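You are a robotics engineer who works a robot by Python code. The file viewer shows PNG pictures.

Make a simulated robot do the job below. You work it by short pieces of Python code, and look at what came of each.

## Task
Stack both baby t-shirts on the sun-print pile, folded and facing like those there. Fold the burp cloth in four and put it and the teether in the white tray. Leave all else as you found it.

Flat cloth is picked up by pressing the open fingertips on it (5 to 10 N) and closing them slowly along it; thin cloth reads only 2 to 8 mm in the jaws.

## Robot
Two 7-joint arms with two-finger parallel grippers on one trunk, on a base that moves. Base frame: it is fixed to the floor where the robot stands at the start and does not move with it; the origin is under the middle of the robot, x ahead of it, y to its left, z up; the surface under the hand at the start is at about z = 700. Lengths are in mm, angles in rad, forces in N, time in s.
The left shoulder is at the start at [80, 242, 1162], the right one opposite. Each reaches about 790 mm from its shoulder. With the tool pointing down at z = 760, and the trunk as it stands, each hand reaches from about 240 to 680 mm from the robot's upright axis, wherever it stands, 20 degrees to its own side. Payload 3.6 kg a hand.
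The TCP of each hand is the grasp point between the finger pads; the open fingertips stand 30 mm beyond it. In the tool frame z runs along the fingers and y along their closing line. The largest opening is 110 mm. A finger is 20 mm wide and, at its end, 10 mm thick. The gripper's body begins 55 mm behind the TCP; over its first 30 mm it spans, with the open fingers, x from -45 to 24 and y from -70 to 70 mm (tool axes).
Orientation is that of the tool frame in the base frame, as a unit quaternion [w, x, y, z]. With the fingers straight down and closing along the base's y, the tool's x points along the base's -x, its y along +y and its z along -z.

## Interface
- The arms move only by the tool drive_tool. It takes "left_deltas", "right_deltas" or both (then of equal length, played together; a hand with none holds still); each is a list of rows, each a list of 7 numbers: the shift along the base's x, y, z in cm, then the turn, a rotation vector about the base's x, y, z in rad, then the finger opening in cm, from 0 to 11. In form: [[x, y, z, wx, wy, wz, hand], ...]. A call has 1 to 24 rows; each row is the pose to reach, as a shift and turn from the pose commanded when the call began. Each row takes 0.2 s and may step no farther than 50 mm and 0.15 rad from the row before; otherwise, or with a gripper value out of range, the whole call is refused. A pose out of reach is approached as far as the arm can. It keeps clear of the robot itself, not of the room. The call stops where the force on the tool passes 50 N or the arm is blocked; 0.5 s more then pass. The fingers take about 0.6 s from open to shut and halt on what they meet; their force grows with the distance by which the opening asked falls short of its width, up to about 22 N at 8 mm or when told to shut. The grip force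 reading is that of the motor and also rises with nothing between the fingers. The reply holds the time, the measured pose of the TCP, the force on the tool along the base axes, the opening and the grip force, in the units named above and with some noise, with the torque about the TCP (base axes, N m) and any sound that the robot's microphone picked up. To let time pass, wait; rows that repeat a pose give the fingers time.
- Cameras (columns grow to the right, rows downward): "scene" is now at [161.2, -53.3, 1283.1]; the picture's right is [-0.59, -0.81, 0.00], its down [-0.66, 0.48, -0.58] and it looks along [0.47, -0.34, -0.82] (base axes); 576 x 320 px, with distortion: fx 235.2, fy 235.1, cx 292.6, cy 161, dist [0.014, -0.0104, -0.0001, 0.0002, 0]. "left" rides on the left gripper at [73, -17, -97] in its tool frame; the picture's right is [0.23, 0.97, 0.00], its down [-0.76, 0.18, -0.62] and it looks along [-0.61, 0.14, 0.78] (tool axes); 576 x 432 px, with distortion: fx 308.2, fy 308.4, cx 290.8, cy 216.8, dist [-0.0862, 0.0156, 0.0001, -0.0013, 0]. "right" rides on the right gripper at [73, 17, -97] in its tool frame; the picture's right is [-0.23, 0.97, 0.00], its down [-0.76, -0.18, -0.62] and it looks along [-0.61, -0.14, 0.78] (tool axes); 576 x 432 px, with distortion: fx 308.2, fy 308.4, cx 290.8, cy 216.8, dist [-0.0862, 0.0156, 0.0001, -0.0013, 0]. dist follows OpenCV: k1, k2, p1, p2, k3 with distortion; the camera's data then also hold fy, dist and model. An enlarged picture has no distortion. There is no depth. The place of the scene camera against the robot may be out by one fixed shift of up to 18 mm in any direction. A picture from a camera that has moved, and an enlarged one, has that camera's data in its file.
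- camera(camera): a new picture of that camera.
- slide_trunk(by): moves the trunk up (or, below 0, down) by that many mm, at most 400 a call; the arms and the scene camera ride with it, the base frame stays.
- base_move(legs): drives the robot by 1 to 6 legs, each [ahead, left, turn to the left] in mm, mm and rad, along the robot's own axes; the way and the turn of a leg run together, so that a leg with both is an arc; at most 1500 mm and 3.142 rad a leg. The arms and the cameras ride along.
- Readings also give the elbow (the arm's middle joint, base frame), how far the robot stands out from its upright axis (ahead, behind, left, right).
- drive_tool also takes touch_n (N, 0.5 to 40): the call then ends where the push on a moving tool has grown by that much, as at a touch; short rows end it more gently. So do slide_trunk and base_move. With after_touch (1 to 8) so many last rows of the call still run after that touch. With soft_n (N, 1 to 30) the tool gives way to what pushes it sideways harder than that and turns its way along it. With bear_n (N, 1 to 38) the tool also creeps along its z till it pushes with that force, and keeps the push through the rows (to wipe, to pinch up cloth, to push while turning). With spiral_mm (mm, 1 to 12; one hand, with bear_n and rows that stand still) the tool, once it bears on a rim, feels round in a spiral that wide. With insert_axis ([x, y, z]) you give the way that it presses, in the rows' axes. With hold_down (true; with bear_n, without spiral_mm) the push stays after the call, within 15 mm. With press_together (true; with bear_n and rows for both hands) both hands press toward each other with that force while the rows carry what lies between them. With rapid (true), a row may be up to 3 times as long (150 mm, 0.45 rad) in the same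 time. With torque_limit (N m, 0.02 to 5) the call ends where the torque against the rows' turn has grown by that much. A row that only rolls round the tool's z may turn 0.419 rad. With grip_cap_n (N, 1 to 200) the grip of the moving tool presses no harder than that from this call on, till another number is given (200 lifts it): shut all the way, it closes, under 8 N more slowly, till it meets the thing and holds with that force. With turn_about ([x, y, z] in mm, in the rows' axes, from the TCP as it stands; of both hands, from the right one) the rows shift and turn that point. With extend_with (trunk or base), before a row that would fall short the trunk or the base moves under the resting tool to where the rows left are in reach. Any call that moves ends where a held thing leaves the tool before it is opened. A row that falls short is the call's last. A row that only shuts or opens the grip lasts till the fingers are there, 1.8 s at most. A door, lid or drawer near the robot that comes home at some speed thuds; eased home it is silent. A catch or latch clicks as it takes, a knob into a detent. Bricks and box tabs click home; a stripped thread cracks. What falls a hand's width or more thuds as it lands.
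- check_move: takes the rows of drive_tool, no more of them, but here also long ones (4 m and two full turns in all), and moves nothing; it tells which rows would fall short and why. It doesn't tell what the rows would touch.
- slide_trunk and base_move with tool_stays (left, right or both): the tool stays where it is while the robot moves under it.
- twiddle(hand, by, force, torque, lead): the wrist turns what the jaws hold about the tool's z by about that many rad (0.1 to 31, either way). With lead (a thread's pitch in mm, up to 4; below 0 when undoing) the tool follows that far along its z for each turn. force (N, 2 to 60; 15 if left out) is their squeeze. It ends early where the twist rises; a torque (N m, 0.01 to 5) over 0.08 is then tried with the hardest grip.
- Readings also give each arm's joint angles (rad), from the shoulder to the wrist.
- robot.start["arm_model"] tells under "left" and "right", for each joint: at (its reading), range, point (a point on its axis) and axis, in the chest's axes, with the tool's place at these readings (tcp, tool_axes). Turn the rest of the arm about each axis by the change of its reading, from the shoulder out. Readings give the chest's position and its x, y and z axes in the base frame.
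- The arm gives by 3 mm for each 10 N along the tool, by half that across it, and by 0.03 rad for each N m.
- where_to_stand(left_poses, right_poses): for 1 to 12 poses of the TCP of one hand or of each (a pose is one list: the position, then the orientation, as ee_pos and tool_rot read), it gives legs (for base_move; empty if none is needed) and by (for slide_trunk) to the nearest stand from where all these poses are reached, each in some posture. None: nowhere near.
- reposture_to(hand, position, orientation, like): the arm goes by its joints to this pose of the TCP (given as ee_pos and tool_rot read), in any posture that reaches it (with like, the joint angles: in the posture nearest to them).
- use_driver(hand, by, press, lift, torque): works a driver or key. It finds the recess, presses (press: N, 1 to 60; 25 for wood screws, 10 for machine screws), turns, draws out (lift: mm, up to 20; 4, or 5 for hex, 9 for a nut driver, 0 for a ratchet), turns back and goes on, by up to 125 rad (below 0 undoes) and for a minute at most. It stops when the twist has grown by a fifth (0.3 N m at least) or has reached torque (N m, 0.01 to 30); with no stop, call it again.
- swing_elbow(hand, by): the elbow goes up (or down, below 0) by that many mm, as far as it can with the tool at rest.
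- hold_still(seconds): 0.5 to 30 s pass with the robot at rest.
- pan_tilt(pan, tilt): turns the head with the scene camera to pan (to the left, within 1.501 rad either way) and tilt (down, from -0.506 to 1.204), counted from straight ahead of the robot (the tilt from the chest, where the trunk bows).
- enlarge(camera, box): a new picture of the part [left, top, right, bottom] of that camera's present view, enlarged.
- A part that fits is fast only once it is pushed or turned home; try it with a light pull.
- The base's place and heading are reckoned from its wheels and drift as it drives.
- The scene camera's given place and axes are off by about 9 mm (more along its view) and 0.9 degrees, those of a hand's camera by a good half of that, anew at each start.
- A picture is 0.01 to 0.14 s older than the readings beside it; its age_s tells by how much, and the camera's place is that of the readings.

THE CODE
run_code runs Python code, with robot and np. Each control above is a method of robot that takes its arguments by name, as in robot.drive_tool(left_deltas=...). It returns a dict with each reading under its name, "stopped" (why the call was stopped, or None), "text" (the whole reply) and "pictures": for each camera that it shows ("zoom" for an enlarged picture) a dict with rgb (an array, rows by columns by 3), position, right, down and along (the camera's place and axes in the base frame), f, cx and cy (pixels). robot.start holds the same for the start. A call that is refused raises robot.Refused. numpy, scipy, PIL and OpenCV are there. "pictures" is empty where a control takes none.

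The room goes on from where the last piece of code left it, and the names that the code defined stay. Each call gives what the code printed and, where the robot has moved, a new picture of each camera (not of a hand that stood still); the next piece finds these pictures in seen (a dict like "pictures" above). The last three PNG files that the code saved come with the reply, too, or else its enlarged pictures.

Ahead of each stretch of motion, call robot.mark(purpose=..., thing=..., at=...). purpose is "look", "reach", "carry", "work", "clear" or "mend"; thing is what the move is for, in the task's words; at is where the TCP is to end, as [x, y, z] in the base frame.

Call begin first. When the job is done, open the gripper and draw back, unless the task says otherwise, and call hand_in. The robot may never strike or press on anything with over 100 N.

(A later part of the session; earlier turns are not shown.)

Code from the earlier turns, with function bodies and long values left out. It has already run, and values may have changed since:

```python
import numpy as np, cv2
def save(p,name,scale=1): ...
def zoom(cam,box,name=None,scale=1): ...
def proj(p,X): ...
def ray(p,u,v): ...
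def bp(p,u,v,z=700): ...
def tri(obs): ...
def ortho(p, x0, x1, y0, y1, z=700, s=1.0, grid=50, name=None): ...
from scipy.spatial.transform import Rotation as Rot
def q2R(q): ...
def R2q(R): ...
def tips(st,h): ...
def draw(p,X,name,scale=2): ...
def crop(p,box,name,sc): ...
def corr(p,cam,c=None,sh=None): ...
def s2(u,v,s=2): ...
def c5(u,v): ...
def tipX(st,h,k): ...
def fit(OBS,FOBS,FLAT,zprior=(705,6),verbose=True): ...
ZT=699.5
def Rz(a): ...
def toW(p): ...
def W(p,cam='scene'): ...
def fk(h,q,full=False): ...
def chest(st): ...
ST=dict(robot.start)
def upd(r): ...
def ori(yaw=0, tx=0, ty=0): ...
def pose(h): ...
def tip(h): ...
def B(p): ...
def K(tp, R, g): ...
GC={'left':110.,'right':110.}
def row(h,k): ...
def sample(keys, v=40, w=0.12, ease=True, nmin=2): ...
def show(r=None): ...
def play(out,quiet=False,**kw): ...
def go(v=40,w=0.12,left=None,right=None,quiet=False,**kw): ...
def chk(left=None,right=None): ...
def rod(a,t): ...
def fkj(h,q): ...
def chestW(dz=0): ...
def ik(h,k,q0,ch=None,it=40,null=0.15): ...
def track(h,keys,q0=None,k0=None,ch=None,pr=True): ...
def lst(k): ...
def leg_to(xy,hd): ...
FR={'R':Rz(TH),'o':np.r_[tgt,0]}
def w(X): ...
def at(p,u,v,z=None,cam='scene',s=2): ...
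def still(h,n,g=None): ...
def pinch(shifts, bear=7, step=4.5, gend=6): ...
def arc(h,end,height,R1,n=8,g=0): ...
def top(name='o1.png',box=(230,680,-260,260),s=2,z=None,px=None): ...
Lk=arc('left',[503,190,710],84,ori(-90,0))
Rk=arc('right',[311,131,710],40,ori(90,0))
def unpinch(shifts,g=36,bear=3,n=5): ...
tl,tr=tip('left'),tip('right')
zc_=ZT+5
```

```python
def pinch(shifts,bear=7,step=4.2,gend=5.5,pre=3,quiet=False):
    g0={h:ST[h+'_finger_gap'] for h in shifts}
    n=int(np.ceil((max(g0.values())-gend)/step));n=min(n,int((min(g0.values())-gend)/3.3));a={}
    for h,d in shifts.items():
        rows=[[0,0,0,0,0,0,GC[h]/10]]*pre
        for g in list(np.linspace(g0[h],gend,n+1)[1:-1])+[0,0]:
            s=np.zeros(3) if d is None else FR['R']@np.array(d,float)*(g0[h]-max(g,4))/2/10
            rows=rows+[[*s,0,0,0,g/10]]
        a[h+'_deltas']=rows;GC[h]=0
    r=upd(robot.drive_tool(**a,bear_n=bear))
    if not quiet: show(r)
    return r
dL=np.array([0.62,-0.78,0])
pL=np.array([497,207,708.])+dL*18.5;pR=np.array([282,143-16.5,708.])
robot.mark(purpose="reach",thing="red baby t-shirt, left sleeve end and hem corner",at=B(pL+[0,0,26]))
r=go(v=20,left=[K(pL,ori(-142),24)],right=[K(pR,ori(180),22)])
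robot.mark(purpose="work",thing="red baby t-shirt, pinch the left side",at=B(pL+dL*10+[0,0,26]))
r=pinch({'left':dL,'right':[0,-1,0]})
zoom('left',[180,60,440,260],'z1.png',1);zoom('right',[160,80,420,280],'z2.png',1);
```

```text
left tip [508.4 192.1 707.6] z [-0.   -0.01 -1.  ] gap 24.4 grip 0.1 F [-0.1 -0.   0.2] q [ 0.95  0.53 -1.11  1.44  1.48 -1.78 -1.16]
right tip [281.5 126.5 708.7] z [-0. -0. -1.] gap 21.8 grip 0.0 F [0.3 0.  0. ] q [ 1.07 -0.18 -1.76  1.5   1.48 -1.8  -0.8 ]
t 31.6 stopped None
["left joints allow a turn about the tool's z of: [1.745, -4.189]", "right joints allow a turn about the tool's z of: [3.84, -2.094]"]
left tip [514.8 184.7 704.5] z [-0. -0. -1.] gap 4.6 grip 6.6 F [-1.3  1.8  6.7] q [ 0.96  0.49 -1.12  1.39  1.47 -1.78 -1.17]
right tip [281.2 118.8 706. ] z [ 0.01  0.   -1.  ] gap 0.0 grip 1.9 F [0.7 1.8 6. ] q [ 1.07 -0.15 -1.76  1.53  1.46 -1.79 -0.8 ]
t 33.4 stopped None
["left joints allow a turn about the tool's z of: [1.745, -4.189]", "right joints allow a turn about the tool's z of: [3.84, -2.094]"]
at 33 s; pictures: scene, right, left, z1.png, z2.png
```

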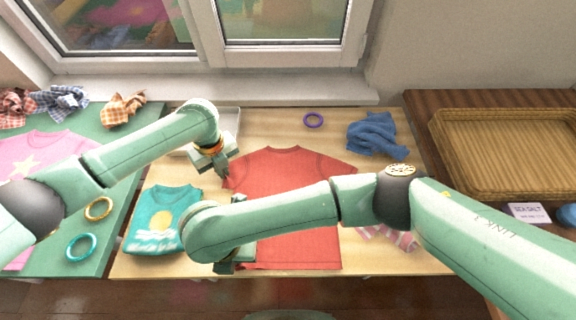

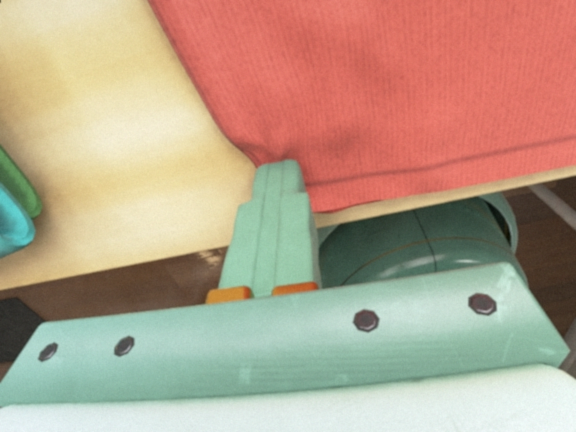

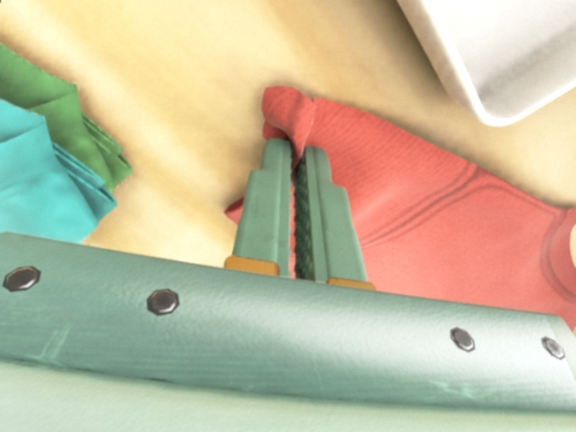

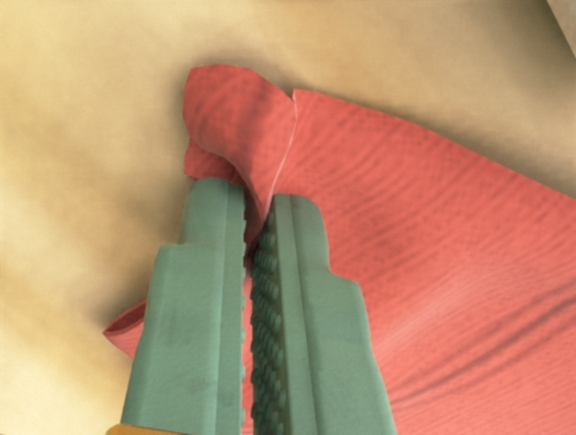

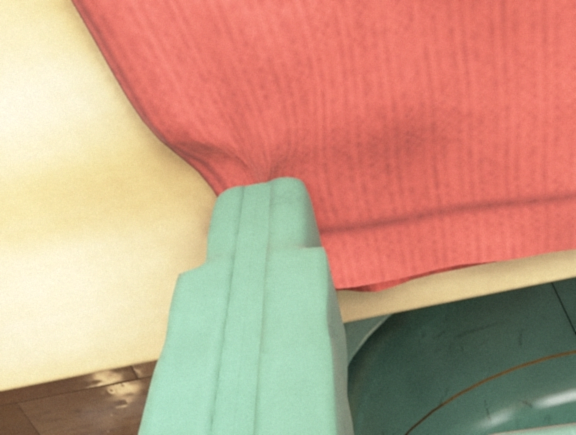

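```python
robot.mark(purpose="mend",thing="red baby t-shirt, pinch the hem corner again",at=B([283,120,736]))
r=go(v=12,right=[K([282,119,714],ori(180),12),K([283,120,714],ori(180),32),K([283,120,709],ori(180),32)])
zoom('right',[160,80,420,280],'z2.png',2);
print(at(seen['right'],200,90,708,'right',1))
```

```text
left tip [515.  184.4 704.6] z [-0. -0. -1.] gap 4.6 grip 6.3 F [-1.3  1.4  6.3] q [ 0.96  0.49 -1.12  1.39  1.47 -1.78 -1.16]
right tip [282.3 118.9 706.5] z [-0. -0. -1.] gap 32.0 grip 0.1 F [ 0.5 -0.   1.4] q [ 1.07 -0.16 -1.76  1.52  1.48 -1.79 -0.81]
t 34.3 stopped None
["right joints allow a turn about the tool's z of: [3.84, -2.094]"]
[328.4 139.8 708. ]
at 34 s; pictures: scene, right, z2.png
```

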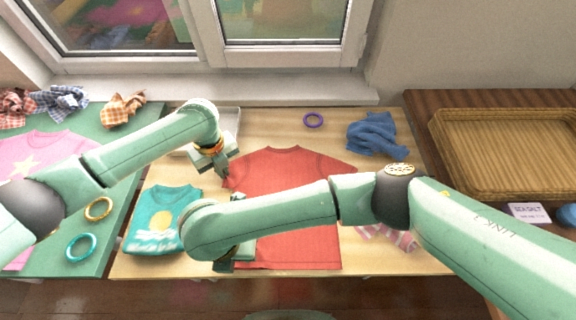

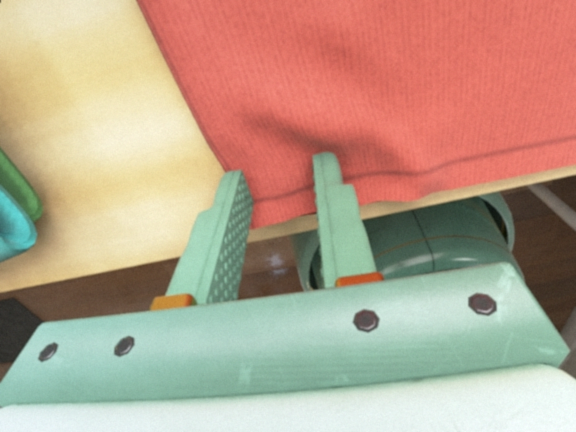

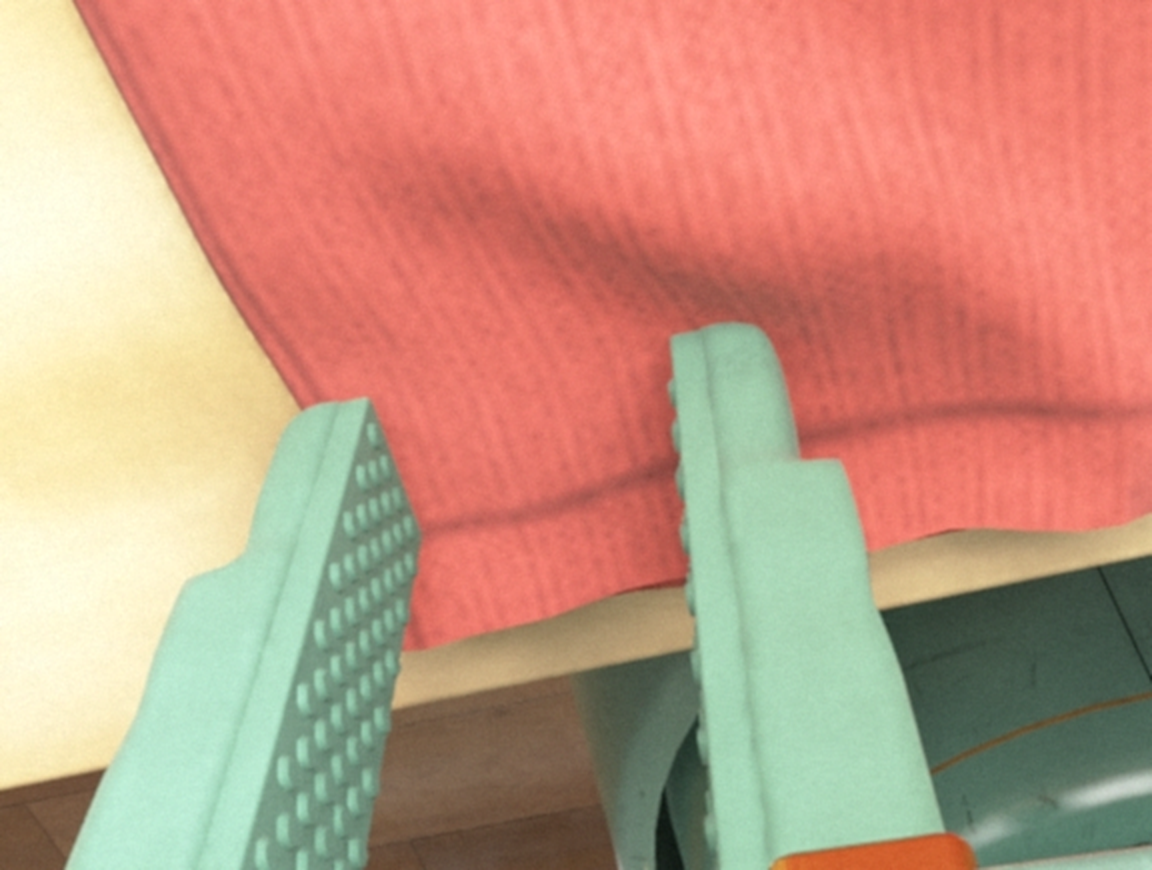

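```python
def cmdpose(h):
    p,R,g=pose(h);F=FR['R'].T@np.array(ST[h+'_wrist_force'])
    if np.linalg.norm(F)>1.5:
        z=R[:,2];Fa=(F@z)*z;p=p-0.3*Fa-0.15*(F-Fa)
    return p,R,g
def row(h,k):
    p0,R0_,_=cmdpose(h);F=FR['R']
    return list(F@(k[0]-p0)/10)+list(F@Rot.from_matrix(k[1]@R0_.T).as_rotvec())+[float(np.clip(k[2],0,110))/10]
r=pinch({'right':[0,-1,0]},step=3.6,pre=3)
zoom('right',[160,80,420,280],'z2.png',2);
```

```text
left tip [514.9 184.5 704.6] z [-0. -0. -1.] gap 4.6 grip 6.6 F [-1.1  1.6  6.2] q [ 0.96  0.49 -1.12  1.39  1.47 -1.78 -1.16]
right tip [282.6 105.9 705.7] z [-0.  0. -1.] gap 3.8 grip 16.5 F [0.4 1.7 5.6] q [ 1.07 -0.11 -1.76  1.57  1.47 -1.79 -0.8 ]
t 37.1 stopped None
["right joints allow a turn about the tool's z of: [3.84, -2.094]"]
at 37 s; pictures: scene, right, z2.png
```

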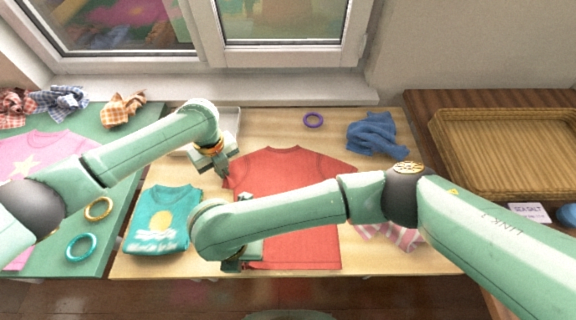

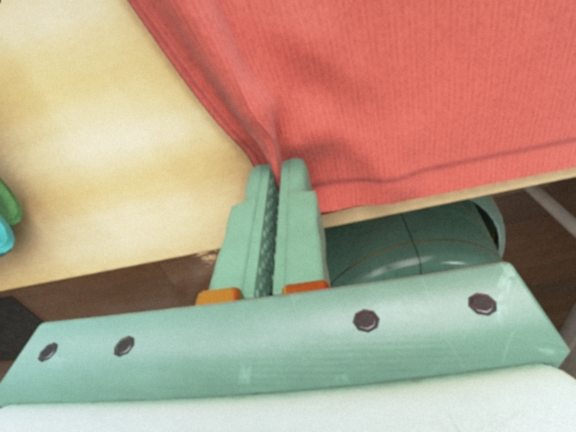

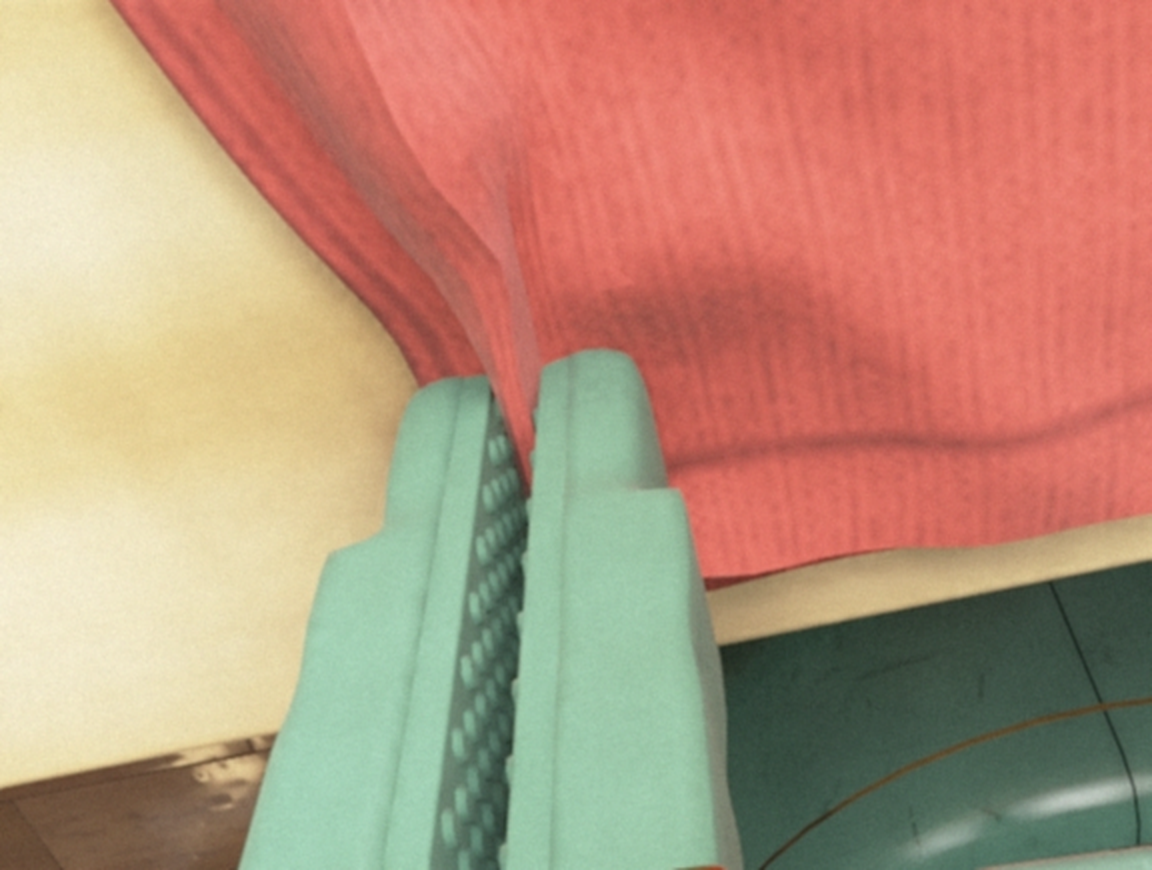

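```python
Lk=arc('left',[515,7,724],66,ori(-218,24,-8));Rk=arc('right',[282.5,69,721],14,ori(180,40))
r=robot.check_move(left_deltas=[row('left',k) for k in Lk],right_deltas=[row('right',k) for k in Rk]);print(r['text'])
if 'every row' in r['text']:
    robot.mark(purpose="work",thing="red baby t-shirt, fold the left side in",at=B(Lk[-1][0]))
    r=go(v=22,left=Lk,right=Rk)
    zz=top()
```

```text
every row is in reach
left tip [514.9   6.6 723. ] z [ 0.13  0.4  -0.91] gap 3.6 grip 4.9 F [-0.3  0.1 -0.1] q [ 1.16 -0.2  -1.48  0.85  1.37 -2.05 -2.02]
right tip [283.3  68.  719.7] z [-0.    0.64 -0.77] gap 3.6 grip 16.4 F [0.3 0.  0.1] q [ 0.86  0.47 -1.63  1.98  0.9  -0.93 -1.31]
t 40.3 stopped None
["left joints allow a turn about the tool's z of: [0.873, -5.236]", "right joints allow a turn about the tool's z of: [4.712, -3.316]"]
at 40 s; pictures: scene, right, left, o1.png
```

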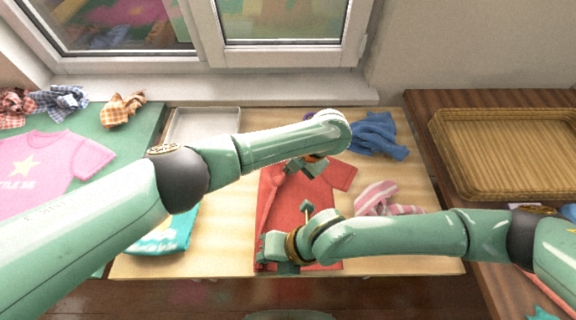

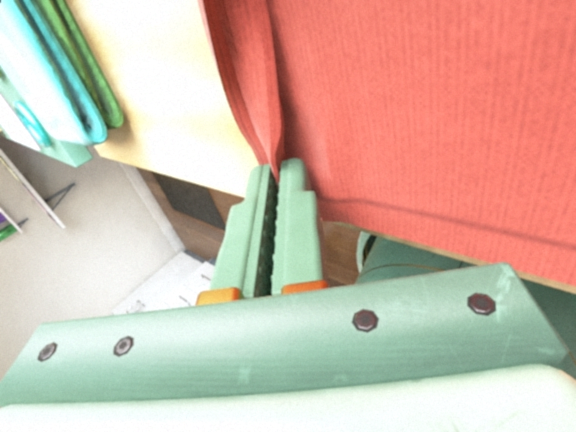

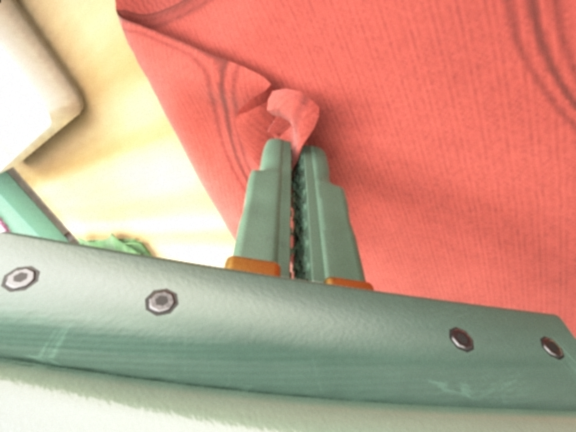

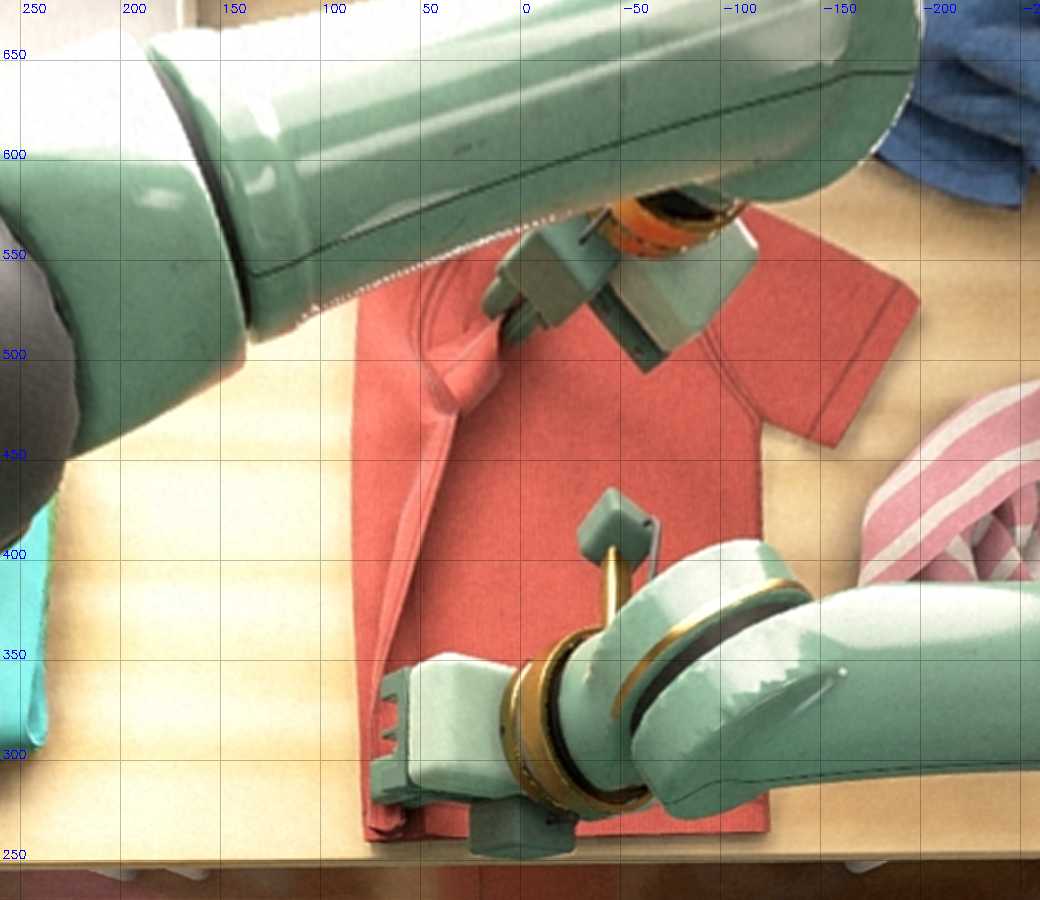

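```python
robot.mark(purpose="clear",thing="red baby t-shirt, left side",at=B([520,-10,755]))
tl,tr=tip('left'),tip('right');Rl,Rr=pose('left')[1],pose('right')[1]
r=go(v=8,w=0.1,left=[K(tl+[-6,-8,3],Rl,24),K(tl+[-16,-20,3],ori(-218,15,-5),26)],right=[K(tr+[0,-7,4],ori(180,32),20),K(tr+[0,-24,3],ori(180,15),22)])
zz=top()
```

```text
left tip [498.8 -13.5 725.8] z [ 0.09  0.26 -0.96] gap 26.8 grip 0.2 F [-0.1 -0.  -0.1] q [ 1.13 -0.12 -1.41  1.01  1.41 -2.01 -2.  ]
right tip [283.6  43.7 722.5] z [ 0.    0.26 -0.97] gap 22.4 grip 0.0 F [ 0.5 -0.7  0.4] q [ 1.03  0.28 -1.71  1.98  1.21 -1.54 -0.92]
t 42.0 stopped None
["left joints allow a turn about the tool's z of: [0.873, -5.236]", "right joints allow a turn about the tool's z of: [4.538, -2.793]"]
at 42 s; pictures: scene, right, left, o1.png
```

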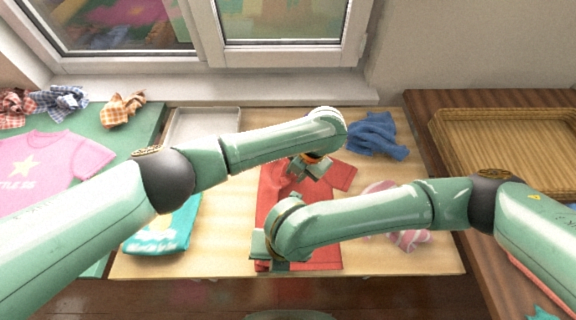

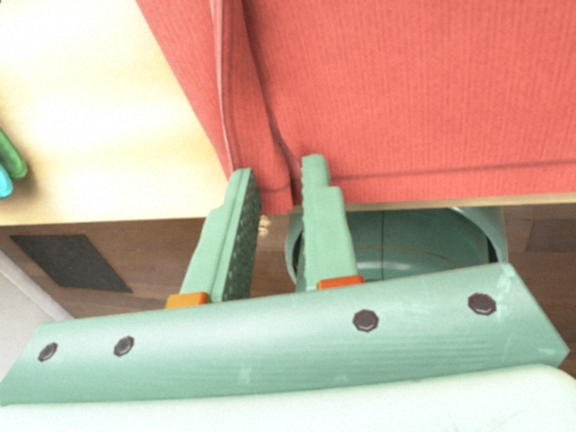

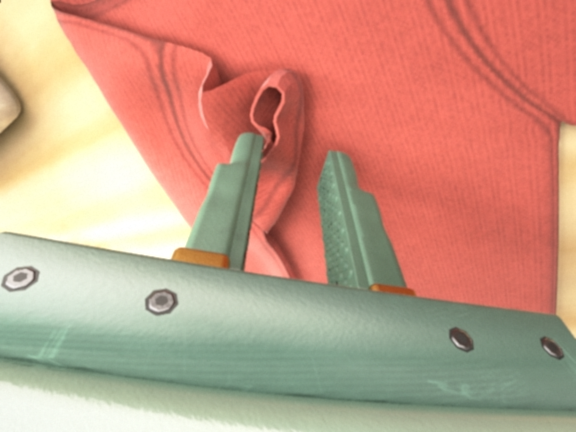

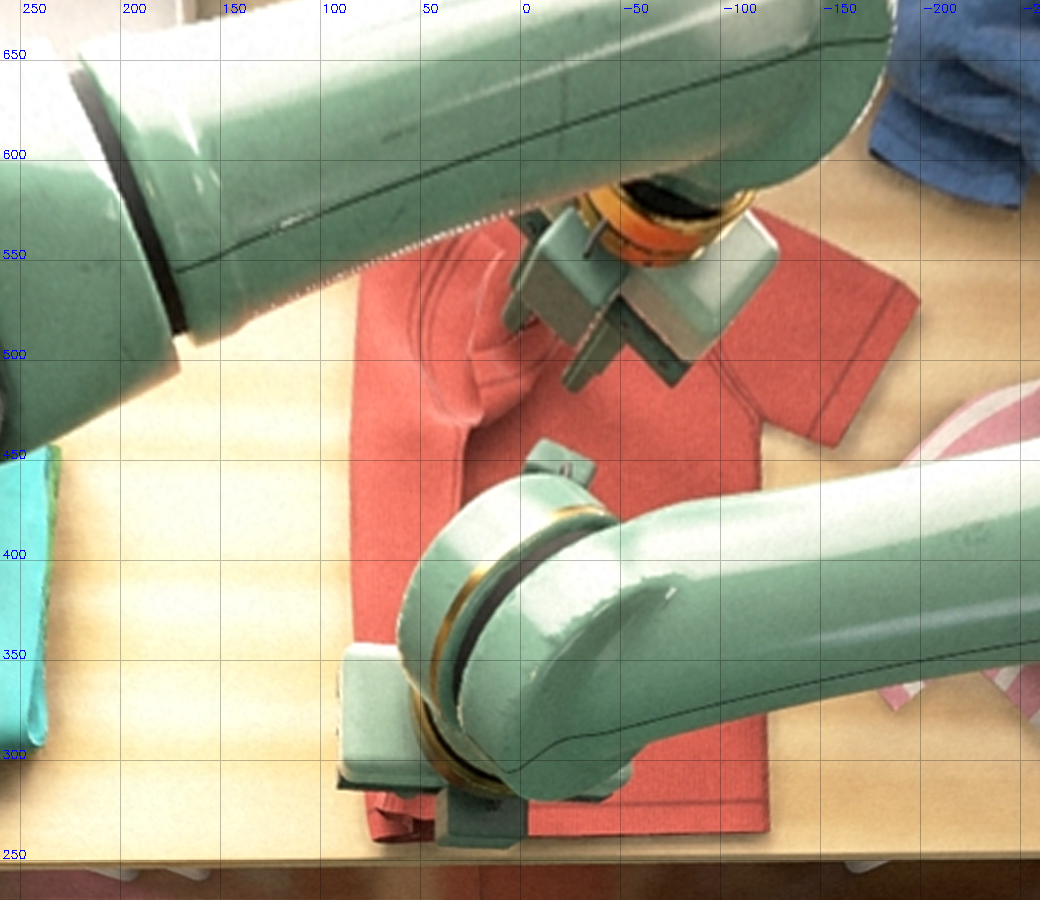

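```python
robot.mark(purpose="work",thing="red baby t-shirt, smooth the left flap",at=B([470,-50,770]))
tl,tr=tip('left'),tip('right')
r=go(v=12,w=0.1,left=[K([484,-32,721],ori(-218,5,-5),26),K([472,-47,722],ori(-218,0,-5),28),K([465,-55,745],ori(-218,0,-5),30)],
 right=[K([284,24,719],ori(180,5),22),K([284,6,720],ori(180,0),26),K([286,-5,745],ori(180,0),30)])
zz=top()
```

```text
left tip [465.2 -54.4 745.2] z [ 0.08 -0.   -1.  ] gap 29.6 grip 0.1 F [-0.7  0.2 -0.5] q [ 1.09 -0.   -1.35  1.32  1.42 -1.9  -1.95]
right tip [285.4  -5.  745.2] z [-0. -0. -1.] gap 29.6 grip 0.1 F [ 0.4 -0.4  0.8] q [ 1.19  0.24 -1.77  2.02  1.53 -1.85 -0.7 ]
t 44.0 stopped None
["left joints allow a turn about the tool's z of: [1.047, -5.236]", "right joints allow a turn about the tool's z of: [3.665, -2.269]"]
at 44 s; pictures: scene, right, left, o1.png
```

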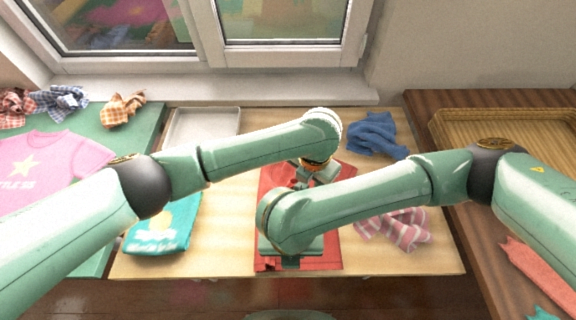

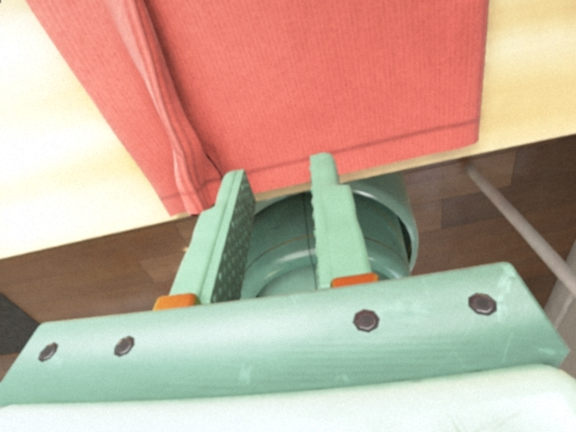

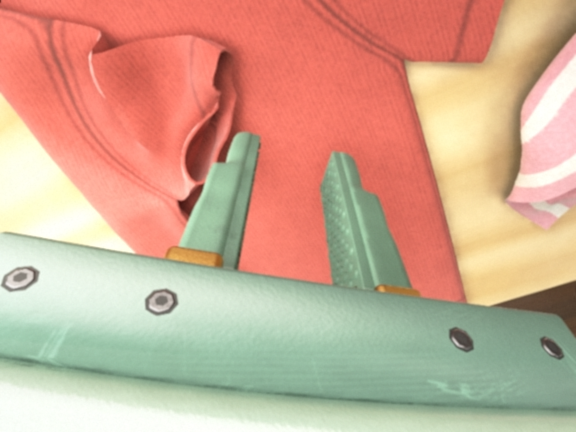

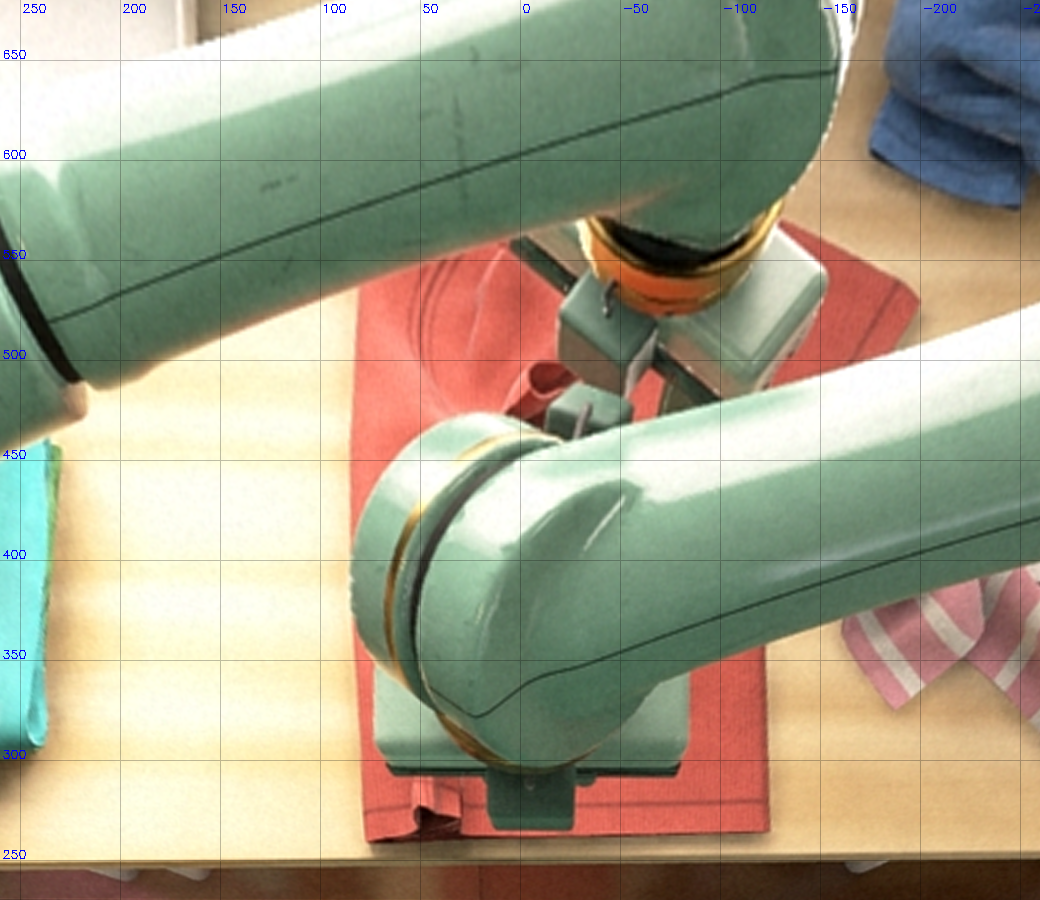

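```python
zoom('left',[0,0,330,260],'z1.png',2);zoom('right',[60,60,320,240],'z2.png',2);
for n,uv in(('sr1',(920,301)),('sr2',(836,447)),('ar',(762,424)),('hr',(770,832))): print(n,680-uv[1]/2,260-uv[0]/2)
dR=np.array([0.52,0.85,0])
Lk=[K([450,-10,790],ori(-205),32),K([400,20,790],ori(-190),32),K([310,-50,770],ori(-180),32),K([280,-100,735],ori(-180),32)]
Rk=[K([295,-130,780],ori(170),32),K([380,-230,790],ori(160),32),K([490,-200,770],ori(150),30),K([503,-162,735],ori(148),30)]
track('left',Lk);track('right',Rk);r=chk(Lk,Rk)
```

```text
sr1 529.5 -200.0
sr2 456.5 -158.0
ar 468.0 -121.0
hr 264.0 -125.0
left [450. -10. 790.] err 0 [ 1.17  0.15 -1.34  1.54  1.69 -2.05 -1.6 ] elb [347. 260. 999.] wr [ 450.  -10. 1010.]
left [400.  20. 790.] err 0 [ 1.16  0.29 -1.43  1.81  1.71 -2.04 -1.18] elb [340. 303. 999.] wr [ 400.   20. 1010.]
left [310. -50. 770.] err 0 [ 1.14  0.08 -1.62  1.85  1.64 -2.02 -0.72] elb [339. 238. 985.] wr [310. -50. 990.]
left [ 280. -100.  735.] err 0 [ 1.05 -0.08 -1.67  1.67  1.52 -1.96 -0.73] elb [316. 187. 963.] wr [ 280. -100.  955.]
right [ 295. -130.  780.] err 0 [ 1.24  0.69 -1.73  2.34  1.54 -1.83 -0.69] elb [ 309. -417. 1034.] wr [ 295. -130. 1000.]
right [ 380. -230.  790.] err 0 [ 1.26  0.98 -1.57  2.16  1.63 -1.67 -1.06] elb [ 259. -486. 1073.] wr [ 380. -230. 1010.]
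right [ 490. -200.  770.] err 0 [ 1.3   0.71 -1.51  1.68  1.71 -1.65 -1.12] elb [ 316. -422. 1054.] wr [ 490. -200.  990.]
right [ 503. -162.  735.] err 0 [ 1.25  0.56 -1.52  1.52  1.64 -1.61 -1.1 ] elb [ 331. -382. 1031.] wr [ 503. -162.  955.]
every row is in reach
at 44 s; pictures: scene, z1.png, z2.png
```

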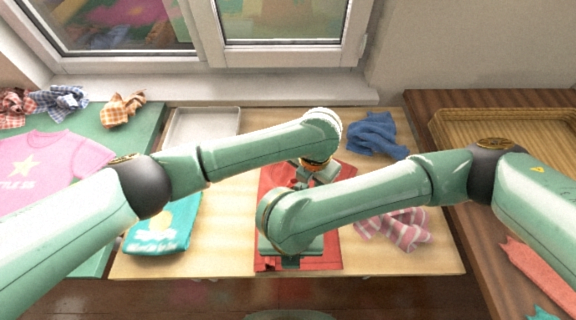

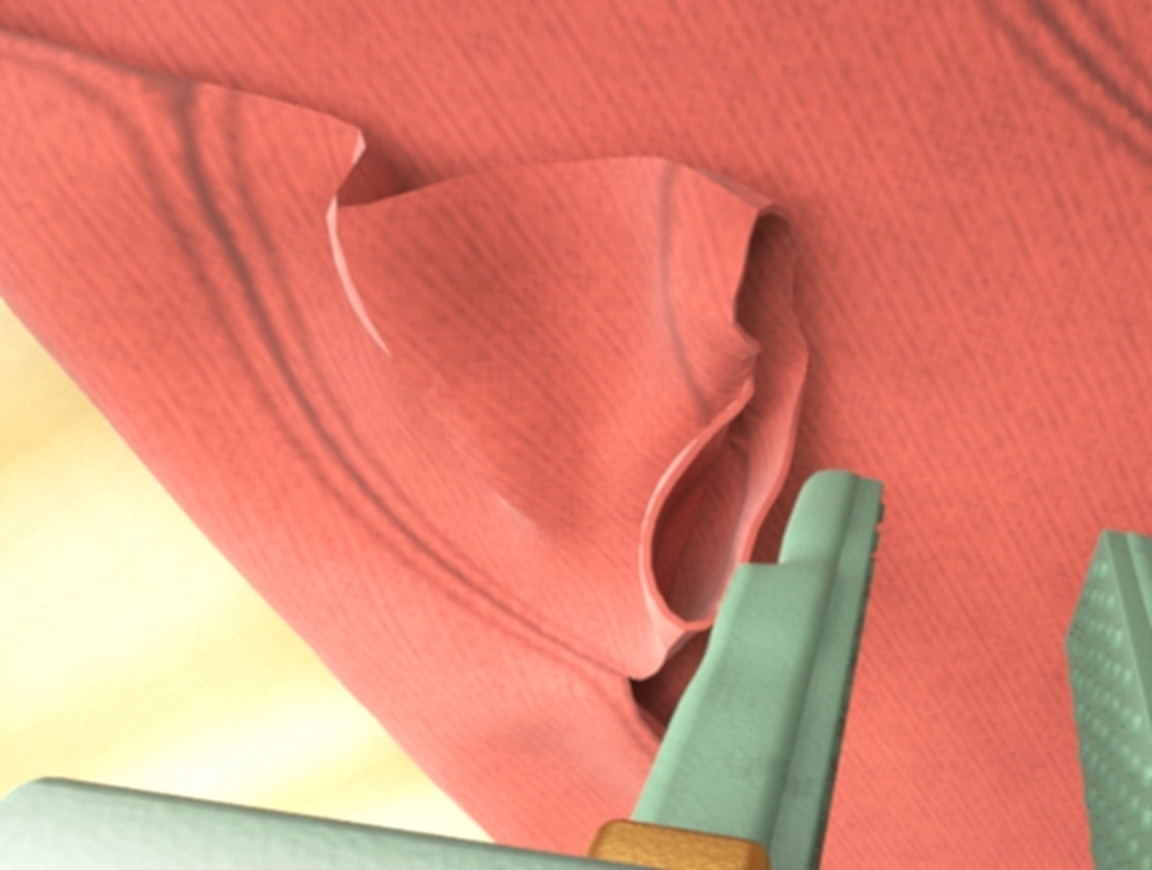

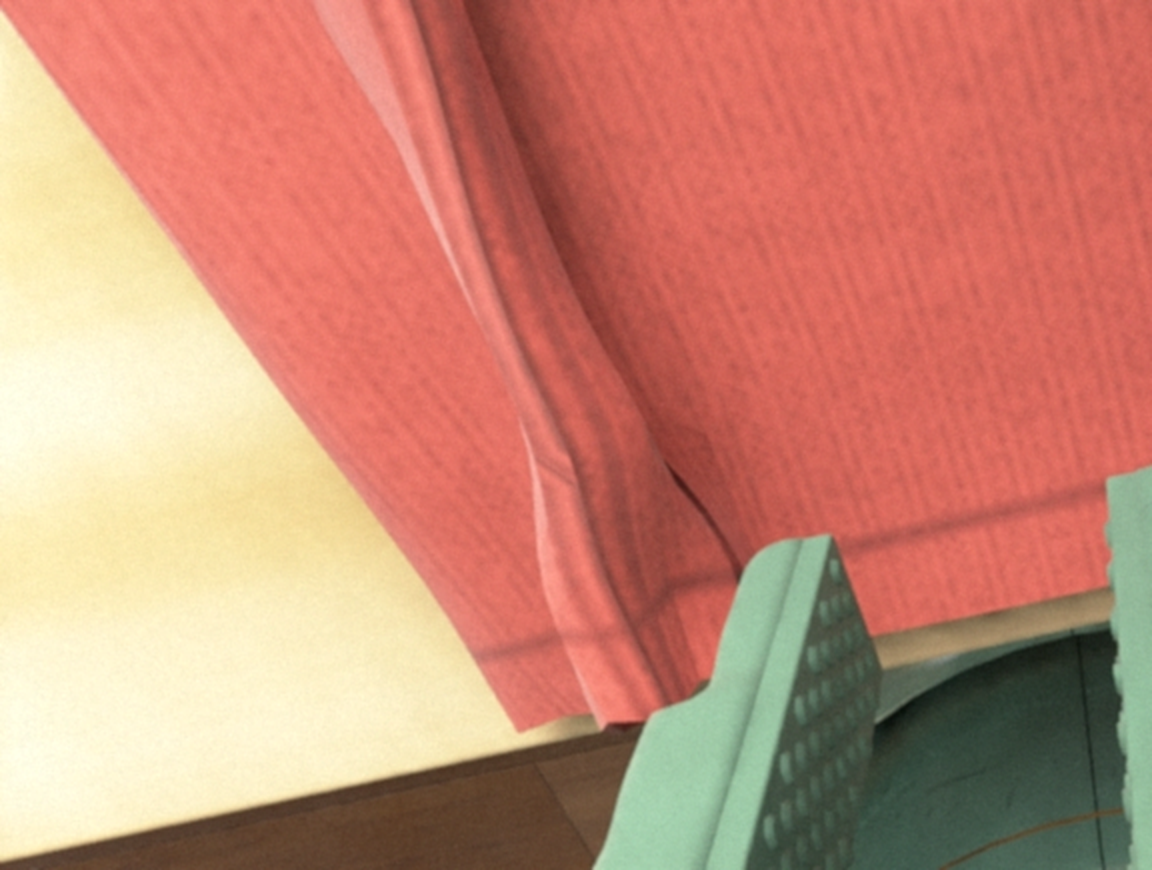

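```python
robot.mark(purpose="reach",thing="red baby t-shirt, right sleeve end and hem corner",at=B([503,-161,736]))
r=go(v=42,w=0.13,left=Lk,right=Rk)
zz=top()
```

```text
left tip [ 279.3 -100.3  735. ] z [-0.  0. -1.] gap 32.8 grip 0.0 F [-0.2  0.2 -0.1] q [ 0.98 -0.08 -1.61  1.67  1.51 -2.05 -0.72]
right tip [ 502.7 -161.7  734.7] z [-0. -0. -1.] gap 29.6 grip 0.1 F [ 0.3 -0.1  0.4] q [ 1.28  0.56 -1.57  1.52  1.65 -1.57 -1.1 ]
t 47.0 stopped None
["left joints allow a turn about the tool's z of: [2.269, -3.84]", "right joints allow a turn about the tool's z of: [4.014, -1.92]"]
at 47 s; pictures: scene, right, left, o1.png
```

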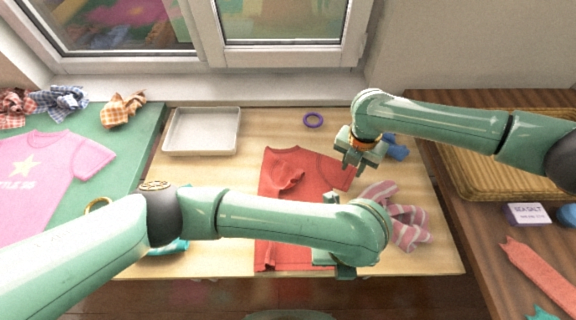

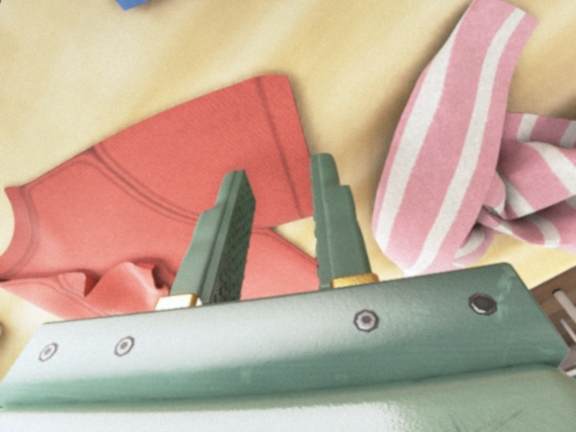

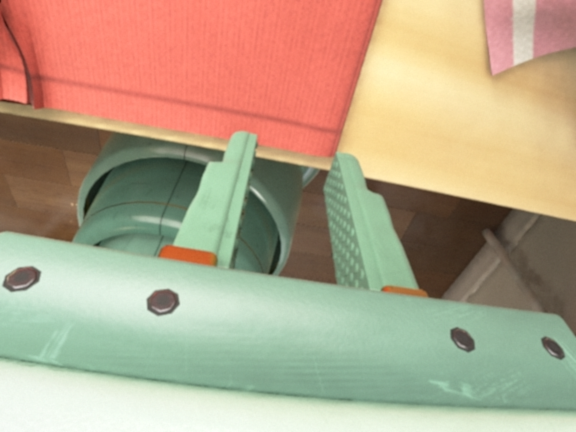

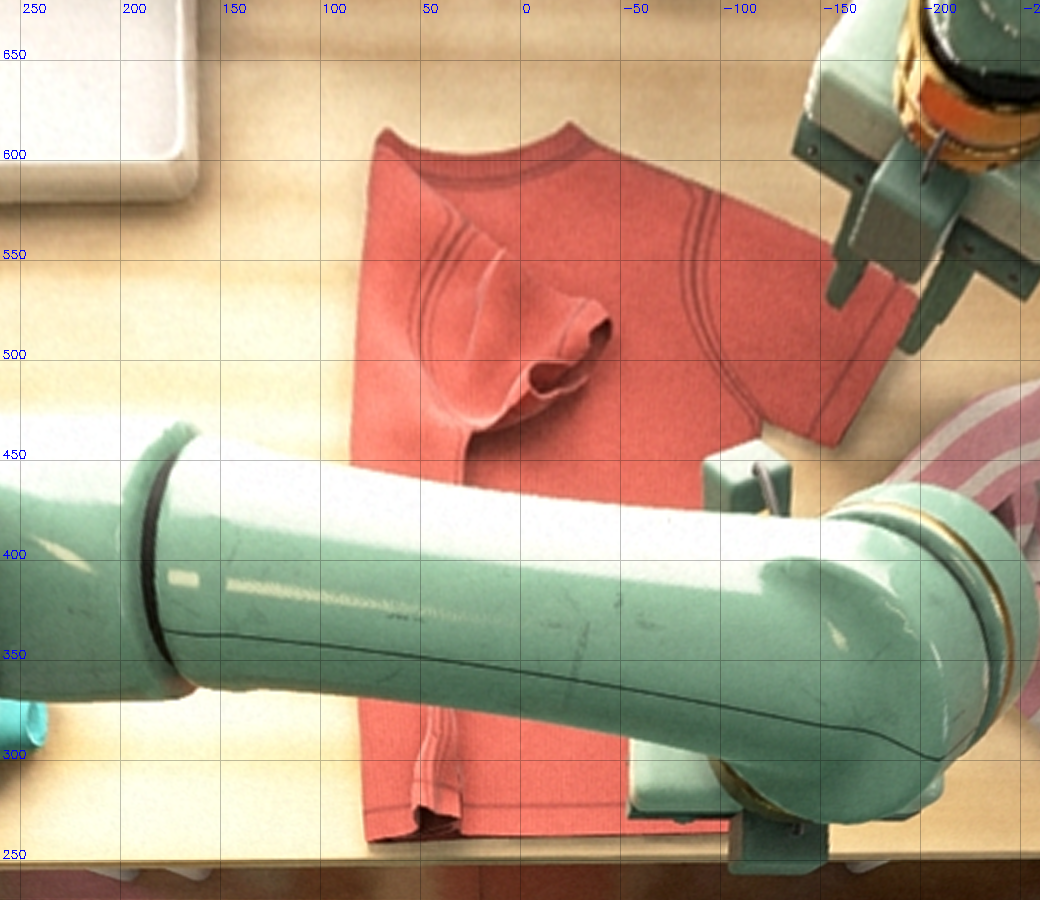

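```python
for n,uv in(('sr1',(288,76)),('sr mid',(307,140)),('sr2',(315,215)),('armpit',(270,229))): print(n,at(seen['right'],*uv,707,'right',1))
for n,uv in(('hem corner',(334,157)),('side',(382,0)),('side2',(350,100))): print(n,at(seen['left'],*uv,707,'left',1))
```

```text
sr1 [ 528.3 -191.   707. ]
sr mid [ 498.6 -175.   707. ]
sr2 [ 458.3 -143.7  707. ]
armpit [ 470.3 -115.1  707. ]
hem corner [ 272.7 -123.7  707. ]
side [ 345.7 -121.8  707. ]
side2 [ 303.4 -122.2  707. ]
at 47 s; pictures: none, as the robot has not moved
```

```python
dR=np.array([0.53,0.85,0])
pR=np.array([496,-173,708.])+dR*21.5;pL=np.array([286,-99,708.])
r=go(v=16,left=[K(pL,ori(180),32)],right=[K(pR,ori(148),30)])
robot.mark(purpose="work",thing="red baby t-shirt, pinch the right side",at=B(pR+dR*13+[0,0,26]))
r=pinch({'left':[0,1,0],'right':dR},step=3.6,pre=3)
zoom('left',[180,60,440,260],'z1.png',1);zoom('right',[160,80,420,280],'z2.png',1);
```

```text
left tip [286.6 -99.2 708.2] z [ 0.   -0.01 -1.  ] gap 32.8 grip 0.1 F [-0.3 -0.2  0. ] q [ 0.93 -0.07 -1.62  1.6   1.4  -1.96 -0.83]
right tip [ 507.4 -154.7  708.3] z [-0. -0. -1.] gap 29.6 grip 0.1 F [ 0.  -0.1  0.3] q [ 1.24  0.5  -1.57  1.42  1.6  -1.52 -1.15]
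t 48.1 stopped None
["left joints allow a turn about the tool's z of: [2.094, -3.84]", "right joints allow a turn about the tool's z of: [4.189, -1.745]"]
left tip [286.3 -85.7 702.3] z [ 0.   -0.01 -1.  ] gap 3.8 grip 21.8 F [-0.1 -0.9  8.5] q [ 0.93 -0.03 -1.62  1.63  1.39 -1.94 -0.85]
right tip [ 514.3 -144.5  701.3] z [ 0.01 -0.   -1.  ] gap 4.0 grip 14.9 F [-1.1 -1.5  6.3] q [ 1.23  0.46 -1.57  1.36  1.59 -1.5  -1.17]
t 50.7 stopped None
["left joints allow a turn about the tool's z of: [2.094, -3.84]", "right joints allow a turn about the tool's z of: [4.189, -1.745]"]
at 51 s; pictures: scene, right, left, z1.png, z2.png
```

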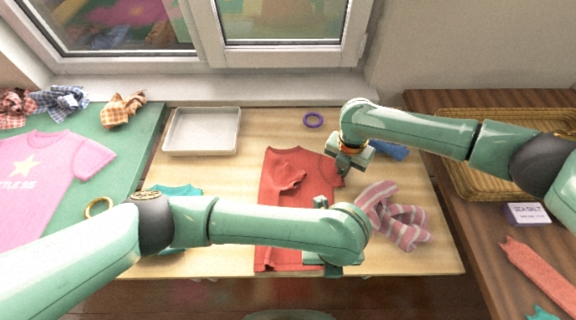

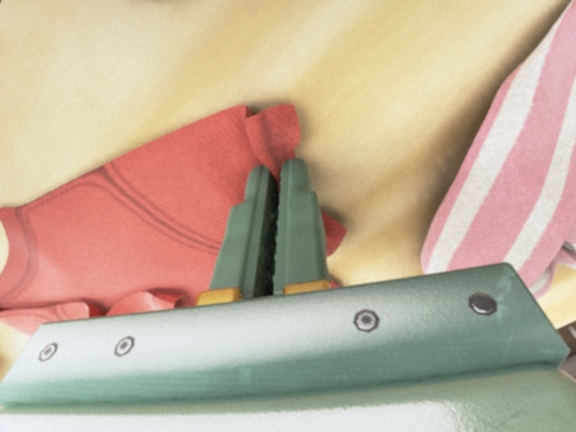

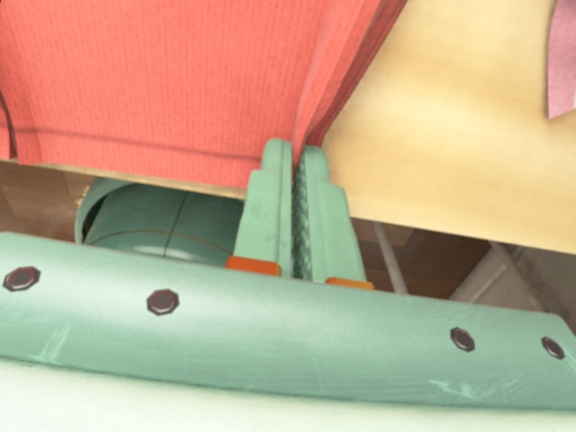

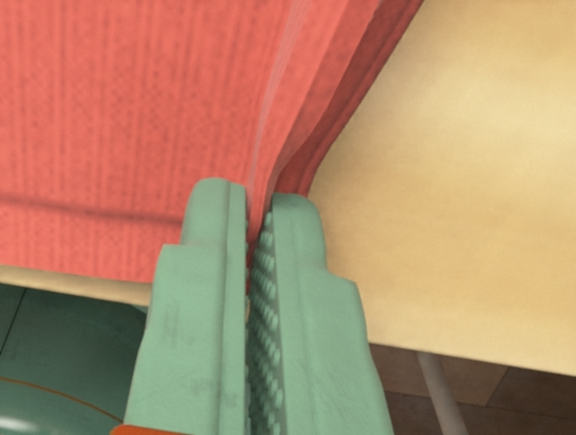

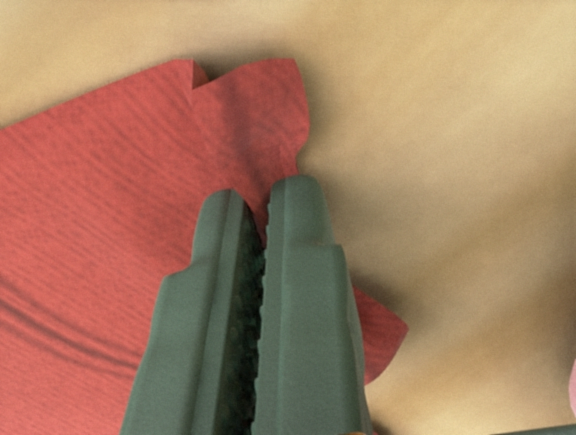

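```python
Lk=arc('left',[286,-57,718],12,ori(180,-42));Rk=arc('right',[521,-4,729],48,ori(212,-26,-8))
r=robot.check_move(left_deltas=[row('left',k) for k in Lk],right_deltas=[row('right',k) for k in Rk]);print(r['text'])
if 'every row' in r['text']:
    robot.mark(purpose="work",thing="red baby t-shirt, fold the right side in",at=B(Rk[-1][0]))
    r=go(v=22,left=Lk,right=Rk)
    zz=top()
```

```text
every row is in reach
left tip [286.5 -55.6 717.7] z [ 0.   -0.67 -0.74] gap 3.6 grip 22.2 F [-0.   0.1  0.2] q [ 0.7   0.52 -1.46  1.98  0.97 -0.94 -1.53]
right tip [521.3  -3.9 728.3] z [ 0.13 -0.44 -0.89] gap 4.0 grip 14.2 F [ 0.  -0.3  0.6] q [ 1.29 -0.26 -1.74  0.74  1.6  -1.92 -1.93]
t 53.5 stopped None
["left joints allow a turn about the tool's z of: [3.316, -4.712]", "right joints allow a turn about the tool's z of: [4.887, -1.047]"]
at 53 s; pictures: scene, right, left, o1.png
```

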